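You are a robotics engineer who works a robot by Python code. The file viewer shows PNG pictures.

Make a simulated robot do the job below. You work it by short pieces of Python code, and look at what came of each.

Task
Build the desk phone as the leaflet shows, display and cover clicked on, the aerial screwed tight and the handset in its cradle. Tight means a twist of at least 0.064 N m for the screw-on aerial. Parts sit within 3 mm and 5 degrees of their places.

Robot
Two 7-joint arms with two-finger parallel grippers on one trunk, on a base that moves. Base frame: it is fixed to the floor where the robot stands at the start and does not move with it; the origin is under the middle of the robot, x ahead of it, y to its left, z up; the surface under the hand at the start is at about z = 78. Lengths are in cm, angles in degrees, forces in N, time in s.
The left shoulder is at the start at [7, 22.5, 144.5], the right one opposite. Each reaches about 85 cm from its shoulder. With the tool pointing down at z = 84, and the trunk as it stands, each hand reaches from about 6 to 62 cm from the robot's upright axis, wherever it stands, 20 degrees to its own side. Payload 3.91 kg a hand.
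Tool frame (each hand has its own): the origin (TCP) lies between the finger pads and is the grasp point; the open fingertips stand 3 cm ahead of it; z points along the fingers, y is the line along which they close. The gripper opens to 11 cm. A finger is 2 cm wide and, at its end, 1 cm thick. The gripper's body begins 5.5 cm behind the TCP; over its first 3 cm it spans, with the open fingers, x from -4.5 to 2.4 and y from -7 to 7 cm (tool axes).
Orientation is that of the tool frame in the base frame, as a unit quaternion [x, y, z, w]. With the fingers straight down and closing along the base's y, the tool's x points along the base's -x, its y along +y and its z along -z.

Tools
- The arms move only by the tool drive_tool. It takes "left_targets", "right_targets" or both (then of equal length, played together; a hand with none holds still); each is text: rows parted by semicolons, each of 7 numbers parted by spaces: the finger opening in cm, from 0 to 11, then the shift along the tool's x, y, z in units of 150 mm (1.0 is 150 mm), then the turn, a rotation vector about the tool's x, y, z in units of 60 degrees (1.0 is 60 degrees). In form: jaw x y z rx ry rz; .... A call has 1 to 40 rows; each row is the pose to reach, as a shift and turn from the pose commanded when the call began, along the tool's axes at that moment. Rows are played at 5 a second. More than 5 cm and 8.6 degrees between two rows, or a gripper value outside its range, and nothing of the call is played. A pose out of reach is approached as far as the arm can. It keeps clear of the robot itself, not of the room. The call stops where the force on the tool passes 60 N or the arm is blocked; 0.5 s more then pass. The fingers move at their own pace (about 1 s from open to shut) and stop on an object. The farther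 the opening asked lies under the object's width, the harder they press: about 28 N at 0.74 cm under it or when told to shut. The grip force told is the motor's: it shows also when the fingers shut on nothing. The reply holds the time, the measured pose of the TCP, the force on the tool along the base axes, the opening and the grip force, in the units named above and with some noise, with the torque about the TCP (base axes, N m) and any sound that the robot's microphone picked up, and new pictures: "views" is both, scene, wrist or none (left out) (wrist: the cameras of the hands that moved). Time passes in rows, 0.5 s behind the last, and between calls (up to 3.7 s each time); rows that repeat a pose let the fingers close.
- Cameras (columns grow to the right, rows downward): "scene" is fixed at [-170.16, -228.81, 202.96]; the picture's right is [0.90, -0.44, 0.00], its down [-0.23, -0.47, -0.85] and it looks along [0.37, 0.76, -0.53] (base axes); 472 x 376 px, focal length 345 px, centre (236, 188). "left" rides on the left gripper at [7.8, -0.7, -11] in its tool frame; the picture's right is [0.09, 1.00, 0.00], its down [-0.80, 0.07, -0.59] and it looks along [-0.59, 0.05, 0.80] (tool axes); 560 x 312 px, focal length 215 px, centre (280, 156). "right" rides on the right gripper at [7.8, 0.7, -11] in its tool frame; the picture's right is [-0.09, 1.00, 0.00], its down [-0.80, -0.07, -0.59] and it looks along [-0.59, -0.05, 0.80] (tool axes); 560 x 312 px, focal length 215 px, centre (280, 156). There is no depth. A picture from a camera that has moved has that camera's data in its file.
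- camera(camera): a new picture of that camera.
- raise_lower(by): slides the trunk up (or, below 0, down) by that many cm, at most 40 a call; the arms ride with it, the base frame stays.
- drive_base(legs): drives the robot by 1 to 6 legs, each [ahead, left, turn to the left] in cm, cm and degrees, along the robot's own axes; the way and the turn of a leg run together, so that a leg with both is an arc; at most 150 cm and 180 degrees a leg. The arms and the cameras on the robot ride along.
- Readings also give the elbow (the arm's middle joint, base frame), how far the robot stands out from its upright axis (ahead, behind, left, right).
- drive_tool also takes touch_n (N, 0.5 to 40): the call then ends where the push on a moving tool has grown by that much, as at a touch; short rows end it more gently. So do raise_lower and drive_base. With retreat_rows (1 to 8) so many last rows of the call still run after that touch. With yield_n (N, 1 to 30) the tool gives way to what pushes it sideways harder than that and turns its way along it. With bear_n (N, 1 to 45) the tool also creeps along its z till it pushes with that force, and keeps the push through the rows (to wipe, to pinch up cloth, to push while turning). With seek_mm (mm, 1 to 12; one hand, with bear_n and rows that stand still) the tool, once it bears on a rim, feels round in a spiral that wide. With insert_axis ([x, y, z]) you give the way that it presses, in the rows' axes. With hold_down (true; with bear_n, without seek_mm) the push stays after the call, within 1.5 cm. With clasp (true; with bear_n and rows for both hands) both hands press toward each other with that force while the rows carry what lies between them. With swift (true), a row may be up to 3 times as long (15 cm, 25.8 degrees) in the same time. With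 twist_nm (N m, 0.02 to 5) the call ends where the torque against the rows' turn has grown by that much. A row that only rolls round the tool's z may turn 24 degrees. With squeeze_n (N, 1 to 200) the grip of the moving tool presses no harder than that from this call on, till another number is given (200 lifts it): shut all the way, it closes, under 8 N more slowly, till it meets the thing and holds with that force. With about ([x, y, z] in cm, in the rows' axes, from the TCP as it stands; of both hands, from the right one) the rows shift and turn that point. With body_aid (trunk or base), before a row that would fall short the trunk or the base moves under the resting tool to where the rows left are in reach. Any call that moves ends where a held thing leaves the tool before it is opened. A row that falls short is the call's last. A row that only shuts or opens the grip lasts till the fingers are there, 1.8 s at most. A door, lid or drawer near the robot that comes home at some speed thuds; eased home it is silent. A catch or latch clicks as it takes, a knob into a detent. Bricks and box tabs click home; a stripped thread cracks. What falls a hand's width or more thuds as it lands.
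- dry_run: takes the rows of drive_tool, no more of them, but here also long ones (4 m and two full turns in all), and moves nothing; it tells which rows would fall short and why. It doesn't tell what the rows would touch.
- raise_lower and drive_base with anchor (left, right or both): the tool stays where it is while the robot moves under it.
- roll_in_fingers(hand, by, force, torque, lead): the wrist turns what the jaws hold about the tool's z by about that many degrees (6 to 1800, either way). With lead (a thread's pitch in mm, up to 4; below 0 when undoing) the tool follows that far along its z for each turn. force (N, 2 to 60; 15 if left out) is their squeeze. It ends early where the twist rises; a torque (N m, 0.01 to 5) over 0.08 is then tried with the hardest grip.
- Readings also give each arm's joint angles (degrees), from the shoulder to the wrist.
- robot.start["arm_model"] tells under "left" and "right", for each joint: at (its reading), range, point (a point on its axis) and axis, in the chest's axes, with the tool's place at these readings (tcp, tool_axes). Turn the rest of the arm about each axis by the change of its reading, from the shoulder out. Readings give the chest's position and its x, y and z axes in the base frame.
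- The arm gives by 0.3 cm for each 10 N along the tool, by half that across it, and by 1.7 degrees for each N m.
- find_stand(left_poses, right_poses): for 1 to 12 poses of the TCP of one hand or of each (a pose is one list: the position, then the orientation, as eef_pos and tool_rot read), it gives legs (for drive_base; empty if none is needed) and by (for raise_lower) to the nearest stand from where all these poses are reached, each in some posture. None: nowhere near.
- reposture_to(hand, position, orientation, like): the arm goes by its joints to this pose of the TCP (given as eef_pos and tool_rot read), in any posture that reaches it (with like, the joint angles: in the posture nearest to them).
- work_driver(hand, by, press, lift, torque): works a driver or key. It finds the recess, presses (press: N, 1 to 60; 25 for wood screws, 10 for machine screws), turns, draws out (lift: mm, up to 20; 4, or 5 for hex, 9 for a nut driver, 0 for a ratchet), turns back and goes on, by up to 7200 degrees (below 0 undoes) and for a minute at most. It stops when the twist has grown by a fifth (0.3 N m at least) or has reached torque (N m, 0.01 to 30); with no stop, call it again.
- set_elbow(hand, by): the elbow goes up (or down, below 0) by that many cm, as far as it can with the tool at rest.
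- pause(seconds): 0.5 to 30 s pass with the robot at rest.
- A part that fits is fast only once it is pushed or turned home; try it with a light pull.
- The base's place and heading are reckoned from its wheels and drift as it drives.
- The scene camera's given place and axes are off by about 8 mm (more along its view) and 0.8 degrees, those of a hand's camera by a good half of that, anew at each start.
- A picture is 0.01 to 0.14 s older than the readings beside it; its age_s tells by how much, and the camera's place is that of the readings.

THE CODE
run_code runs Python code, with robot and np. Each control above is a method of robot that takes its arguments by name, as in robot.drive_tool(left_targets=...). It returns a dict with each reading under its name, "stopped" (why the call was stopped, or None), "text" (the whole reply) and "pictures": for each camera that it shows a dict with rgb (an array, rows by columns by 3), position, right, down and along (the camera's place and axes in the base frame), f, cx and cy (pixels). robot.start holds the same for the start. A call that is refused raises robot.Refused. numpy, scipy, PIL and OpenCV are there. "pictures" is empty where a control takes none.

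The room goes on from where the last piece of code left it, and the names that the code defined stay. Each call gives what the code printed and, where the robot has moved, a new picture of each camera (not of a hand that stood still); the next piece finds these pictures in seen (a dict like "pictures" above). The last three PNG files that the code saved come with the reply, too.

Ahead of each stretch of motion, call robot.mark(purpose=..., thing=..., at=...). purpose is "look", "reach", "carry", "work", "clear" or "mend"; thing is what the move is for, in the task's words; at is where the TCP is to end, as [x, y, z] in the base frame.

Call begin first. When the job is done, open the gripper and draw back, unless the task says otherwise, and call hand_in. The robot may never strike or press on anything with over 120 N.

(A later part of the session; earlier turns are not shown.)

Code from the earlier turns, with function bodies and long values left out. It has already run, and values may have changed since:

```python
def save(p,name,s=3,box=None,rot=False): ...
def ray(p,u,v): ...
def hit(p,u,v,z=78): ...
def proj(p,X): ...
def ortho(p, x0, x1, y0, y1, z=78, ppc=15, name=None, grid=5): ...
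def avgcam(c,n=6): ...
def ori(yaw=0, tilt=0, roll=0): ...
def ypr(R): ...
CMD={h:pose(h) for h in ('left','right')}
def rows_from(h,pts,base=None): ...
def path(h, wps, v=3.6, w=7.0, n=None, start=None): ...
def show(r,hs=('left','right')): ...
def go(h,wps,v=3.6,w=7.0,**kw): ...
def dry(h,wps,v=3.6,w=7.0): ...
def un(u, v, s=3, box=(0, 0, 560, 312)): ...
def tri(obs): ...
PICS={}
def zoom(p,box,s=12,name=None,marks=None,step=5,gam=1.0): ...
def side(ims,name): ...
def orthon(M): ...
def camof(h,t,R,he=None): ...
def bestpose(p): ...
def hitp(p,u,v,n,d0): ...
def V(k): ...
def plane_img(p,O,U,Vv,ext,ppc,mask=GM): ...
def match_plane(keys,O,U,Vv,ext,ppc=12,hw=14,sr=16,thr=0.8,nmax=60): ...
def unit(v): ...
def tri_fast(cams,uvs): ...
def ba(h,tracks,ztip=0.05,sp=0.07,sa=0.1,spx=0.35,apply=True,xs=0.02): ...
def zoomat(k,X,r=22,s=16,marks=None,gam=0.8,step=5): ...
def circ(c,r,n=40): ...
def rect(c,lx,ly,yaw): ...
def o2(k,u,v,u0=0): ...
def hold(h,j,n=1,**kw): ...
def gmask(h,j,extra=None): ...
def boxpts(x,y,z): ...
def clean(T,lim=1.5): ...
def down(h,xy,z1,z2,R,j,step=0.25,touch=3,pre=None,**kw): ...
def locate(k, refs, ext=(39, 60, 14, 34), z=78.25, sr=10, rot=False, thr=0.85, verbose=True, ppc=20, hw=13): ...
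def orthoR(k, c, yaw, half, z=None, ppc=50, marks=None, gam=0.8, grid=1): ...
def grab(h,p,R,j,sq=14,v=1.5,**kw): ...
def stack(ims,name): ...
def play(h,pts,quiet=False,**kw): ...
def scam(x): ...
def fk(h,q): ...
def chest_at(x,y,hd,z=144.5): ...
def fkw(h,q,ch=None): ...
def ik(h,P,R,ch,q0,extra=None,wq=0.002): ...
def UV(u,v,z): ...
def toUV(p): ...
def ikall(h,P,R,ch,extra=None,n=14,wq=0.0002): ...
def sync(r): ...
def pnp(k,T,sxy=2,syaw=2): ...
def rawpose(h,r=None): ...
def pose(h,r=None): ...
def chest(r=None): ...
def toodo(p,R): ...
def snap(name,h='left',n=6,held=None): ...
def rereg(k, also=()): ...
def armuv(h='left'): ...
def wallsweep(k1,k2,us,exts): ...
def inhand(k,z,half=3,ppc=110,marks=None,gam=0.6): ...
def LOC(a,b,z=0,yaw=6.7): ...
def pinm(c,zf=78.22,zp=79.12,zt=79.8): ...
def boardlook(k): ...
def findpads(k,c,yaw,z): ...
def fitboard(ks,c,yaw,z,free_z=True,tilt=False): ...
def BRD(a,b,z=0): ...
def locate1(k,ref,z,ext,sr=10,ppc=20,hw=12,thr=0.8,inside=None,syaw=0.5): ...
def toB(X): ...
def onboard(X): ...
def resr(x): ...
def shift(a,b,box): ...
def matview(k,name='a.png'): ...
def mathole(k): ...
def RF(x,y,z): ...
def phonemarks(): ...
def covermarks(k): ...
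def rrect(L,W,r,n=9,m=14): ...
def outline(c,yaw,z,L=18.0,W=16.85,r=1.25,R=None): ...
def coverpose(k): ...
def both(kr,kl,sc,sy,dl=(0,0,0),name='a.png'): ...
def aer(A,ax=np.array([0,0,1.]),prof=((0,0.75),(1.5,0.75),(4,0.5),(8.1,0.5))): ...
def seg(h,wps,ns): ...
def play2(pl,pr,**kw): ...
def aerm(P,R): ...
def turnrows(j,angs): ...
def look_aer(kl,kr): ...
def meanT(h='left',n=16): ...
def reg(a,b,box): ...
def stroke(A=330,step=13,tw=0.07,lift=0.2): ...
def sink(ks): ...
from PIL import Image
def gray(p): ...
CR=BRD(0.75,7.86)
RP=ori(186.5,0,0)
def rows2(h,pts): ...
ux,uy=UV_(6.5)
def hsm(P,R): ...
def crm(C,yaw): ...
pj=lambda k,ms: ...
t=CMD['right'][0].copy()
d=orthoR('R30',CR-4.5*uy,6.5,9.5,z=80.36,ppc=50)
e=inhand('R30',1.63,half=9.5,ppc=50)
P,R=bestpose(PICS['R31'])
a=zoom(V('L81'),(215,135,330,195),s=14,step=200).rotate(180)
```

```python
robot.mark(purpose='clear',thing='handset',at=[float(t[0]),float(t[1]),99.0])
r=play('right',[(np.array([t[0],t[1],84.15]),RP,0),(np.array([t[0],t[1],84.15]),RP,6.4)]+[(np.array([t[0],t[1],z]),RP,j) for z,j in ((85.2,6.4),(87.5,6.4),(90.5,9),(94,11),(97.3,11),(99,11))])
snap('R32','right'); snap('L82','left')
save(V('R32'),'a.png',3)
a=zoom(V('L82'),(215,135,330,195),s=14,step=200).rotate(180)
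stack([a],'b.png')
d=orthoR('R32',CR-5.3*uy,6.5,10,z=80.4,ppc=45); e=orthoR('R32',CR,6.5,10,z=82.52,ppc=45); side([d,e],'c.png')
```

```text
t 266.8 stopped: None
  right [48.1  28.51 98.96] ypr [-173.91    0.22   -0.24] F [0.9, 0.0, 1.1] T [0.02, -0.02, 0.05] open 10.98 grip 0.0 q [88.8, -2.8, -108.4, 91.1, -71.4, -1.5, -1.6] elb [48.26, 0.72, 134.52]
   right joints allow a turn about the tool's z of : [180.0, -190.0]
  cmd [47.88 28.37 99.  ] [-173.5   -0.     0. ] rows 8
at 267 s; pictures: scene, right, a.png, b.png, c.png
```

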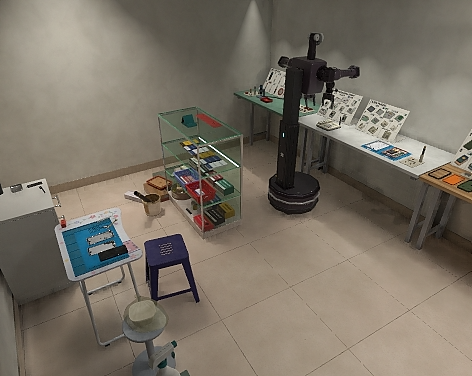

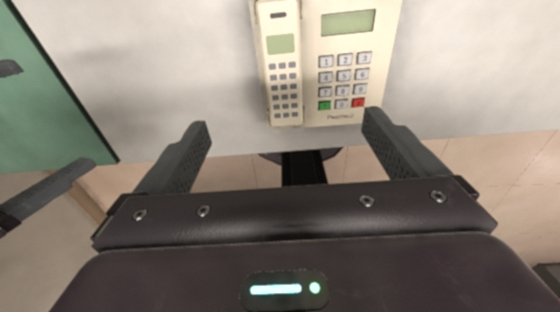

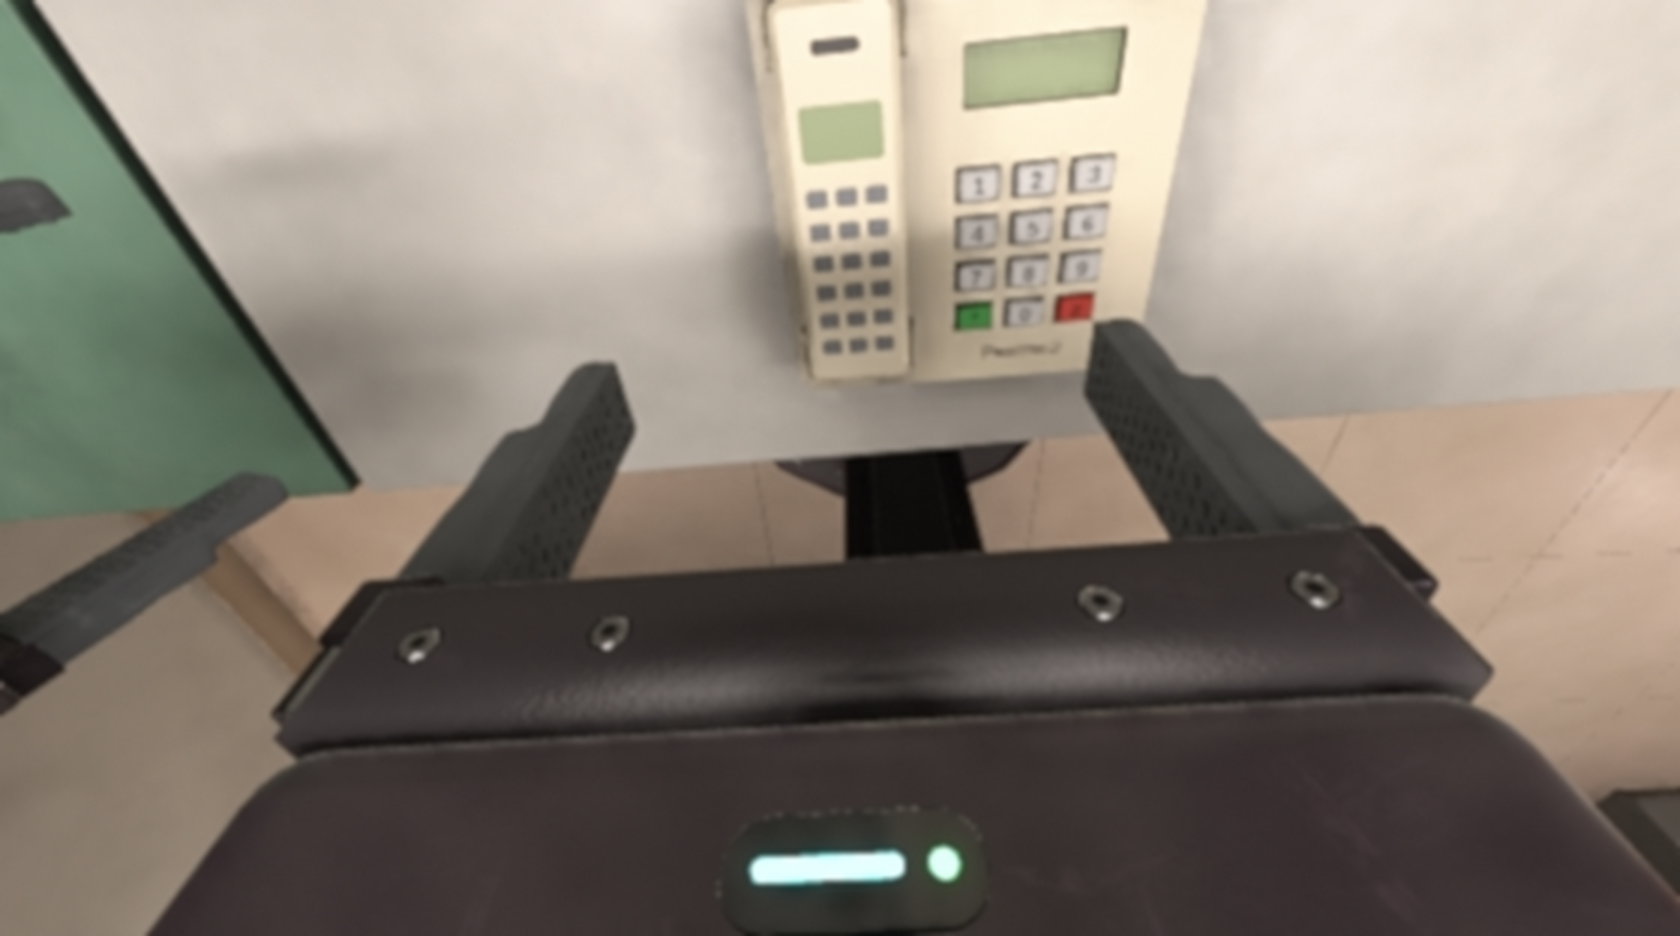

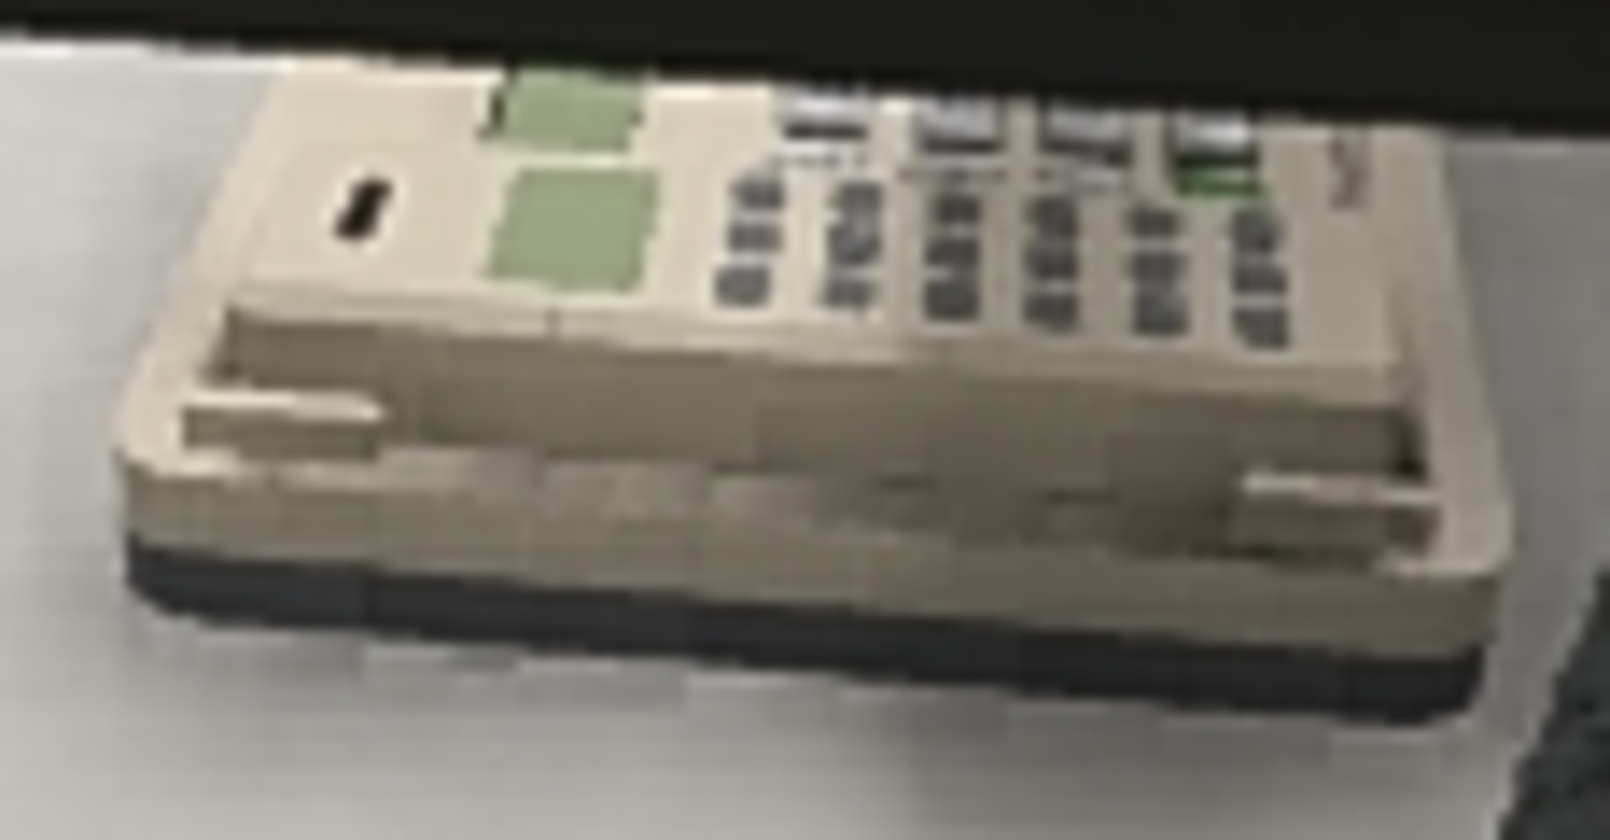

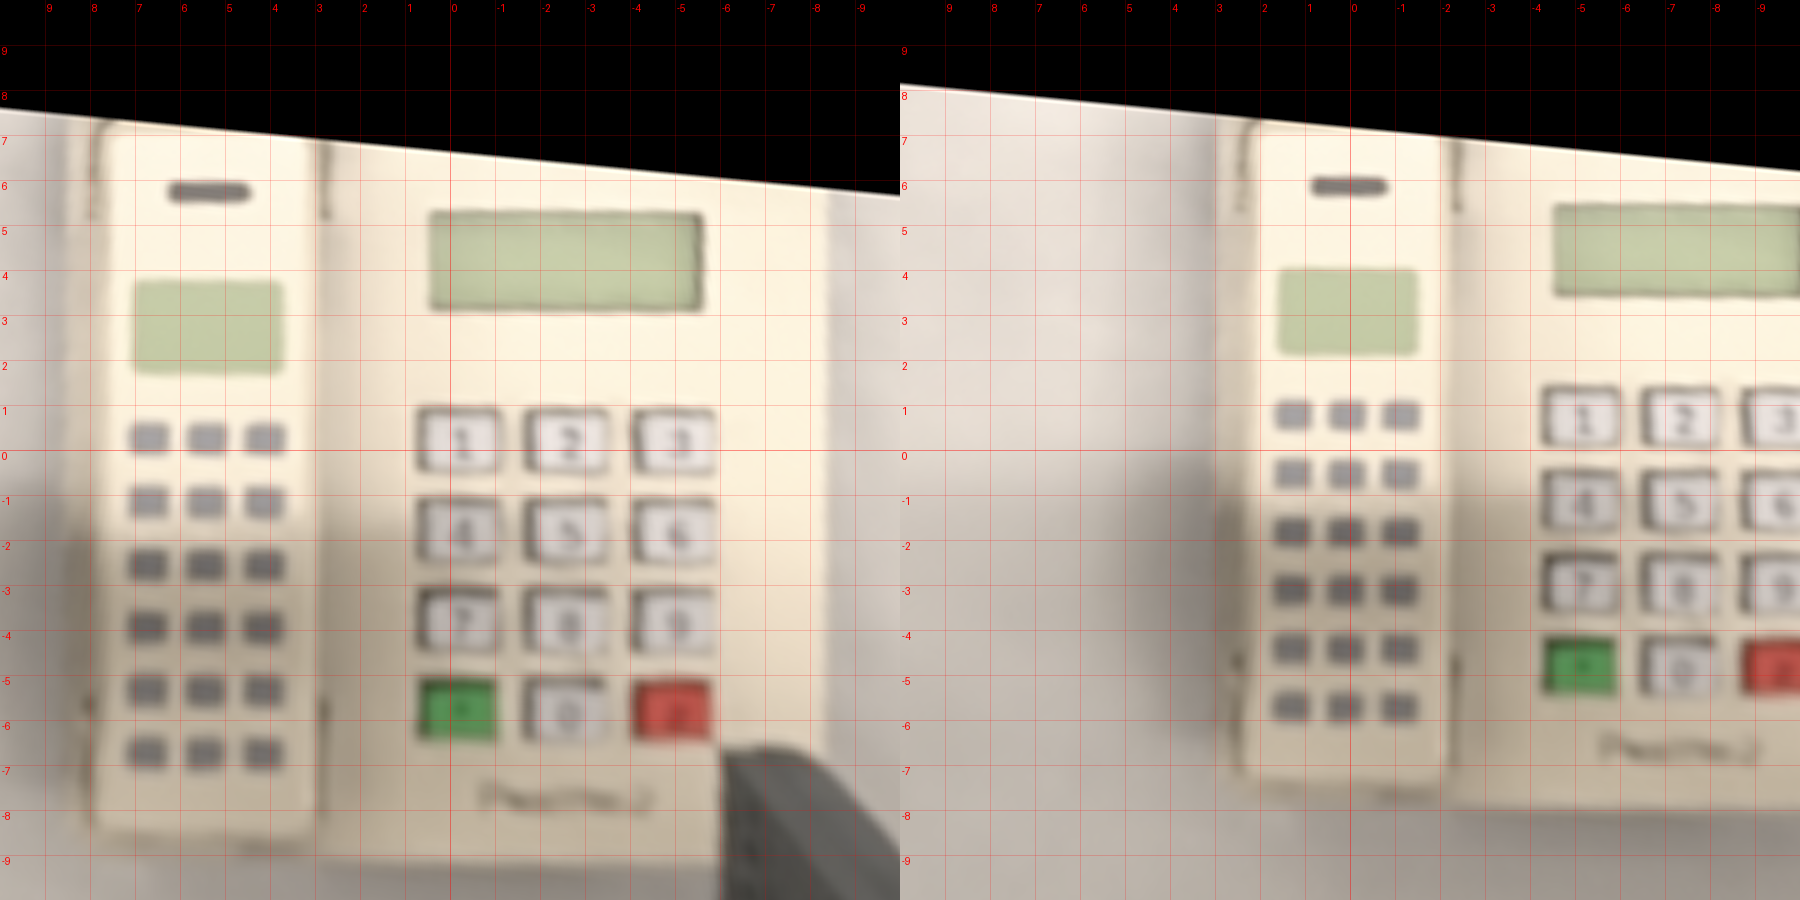

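```python
ims=[robot.camera(camera='scene')['pictures']['scene'] for i in range(8)]
m=np.mean([np.asarray(p['rgb'],float) for p in ims],0)
print(proj(ims[0],np.array([56.9,17.3,80.4])),proj(ims[0],np.array([56.9,17.3,88.7])))
Image.fromarray(m.astype('uint8')).crop((295,85,445,185)).resize((1500,1000),Image.BICUBIC).save('a.png')
```

```text
[334.49 121.58] [335.78 113.4 ]
at 267 s; pictures: a.png
```

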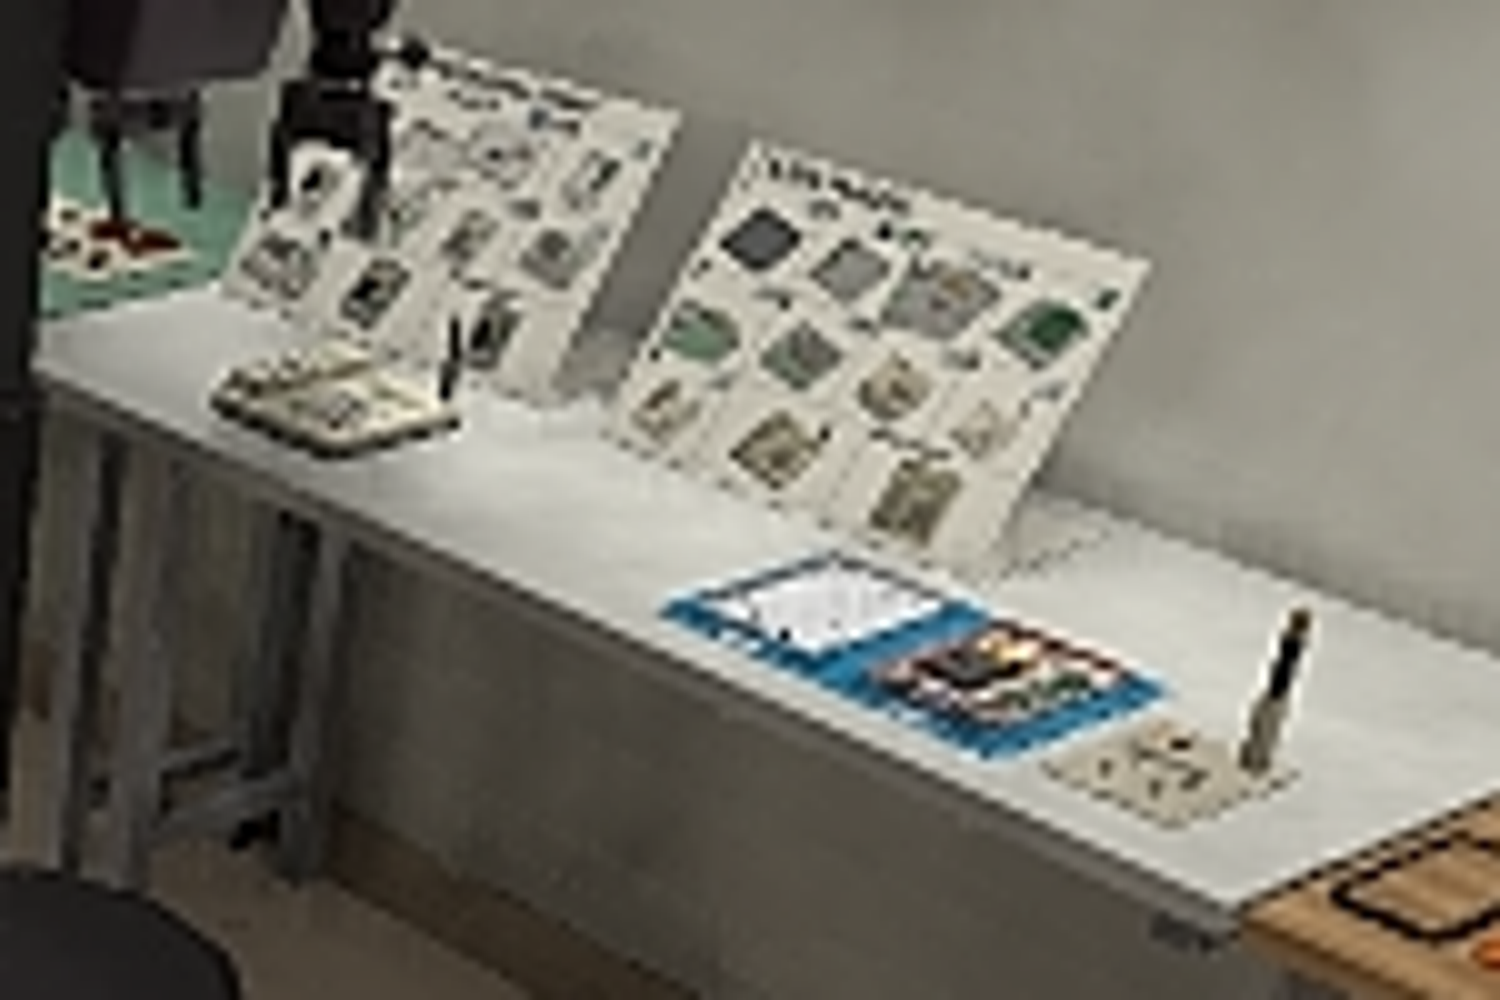

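Request:
hand_in()

```text
Handed in.
```

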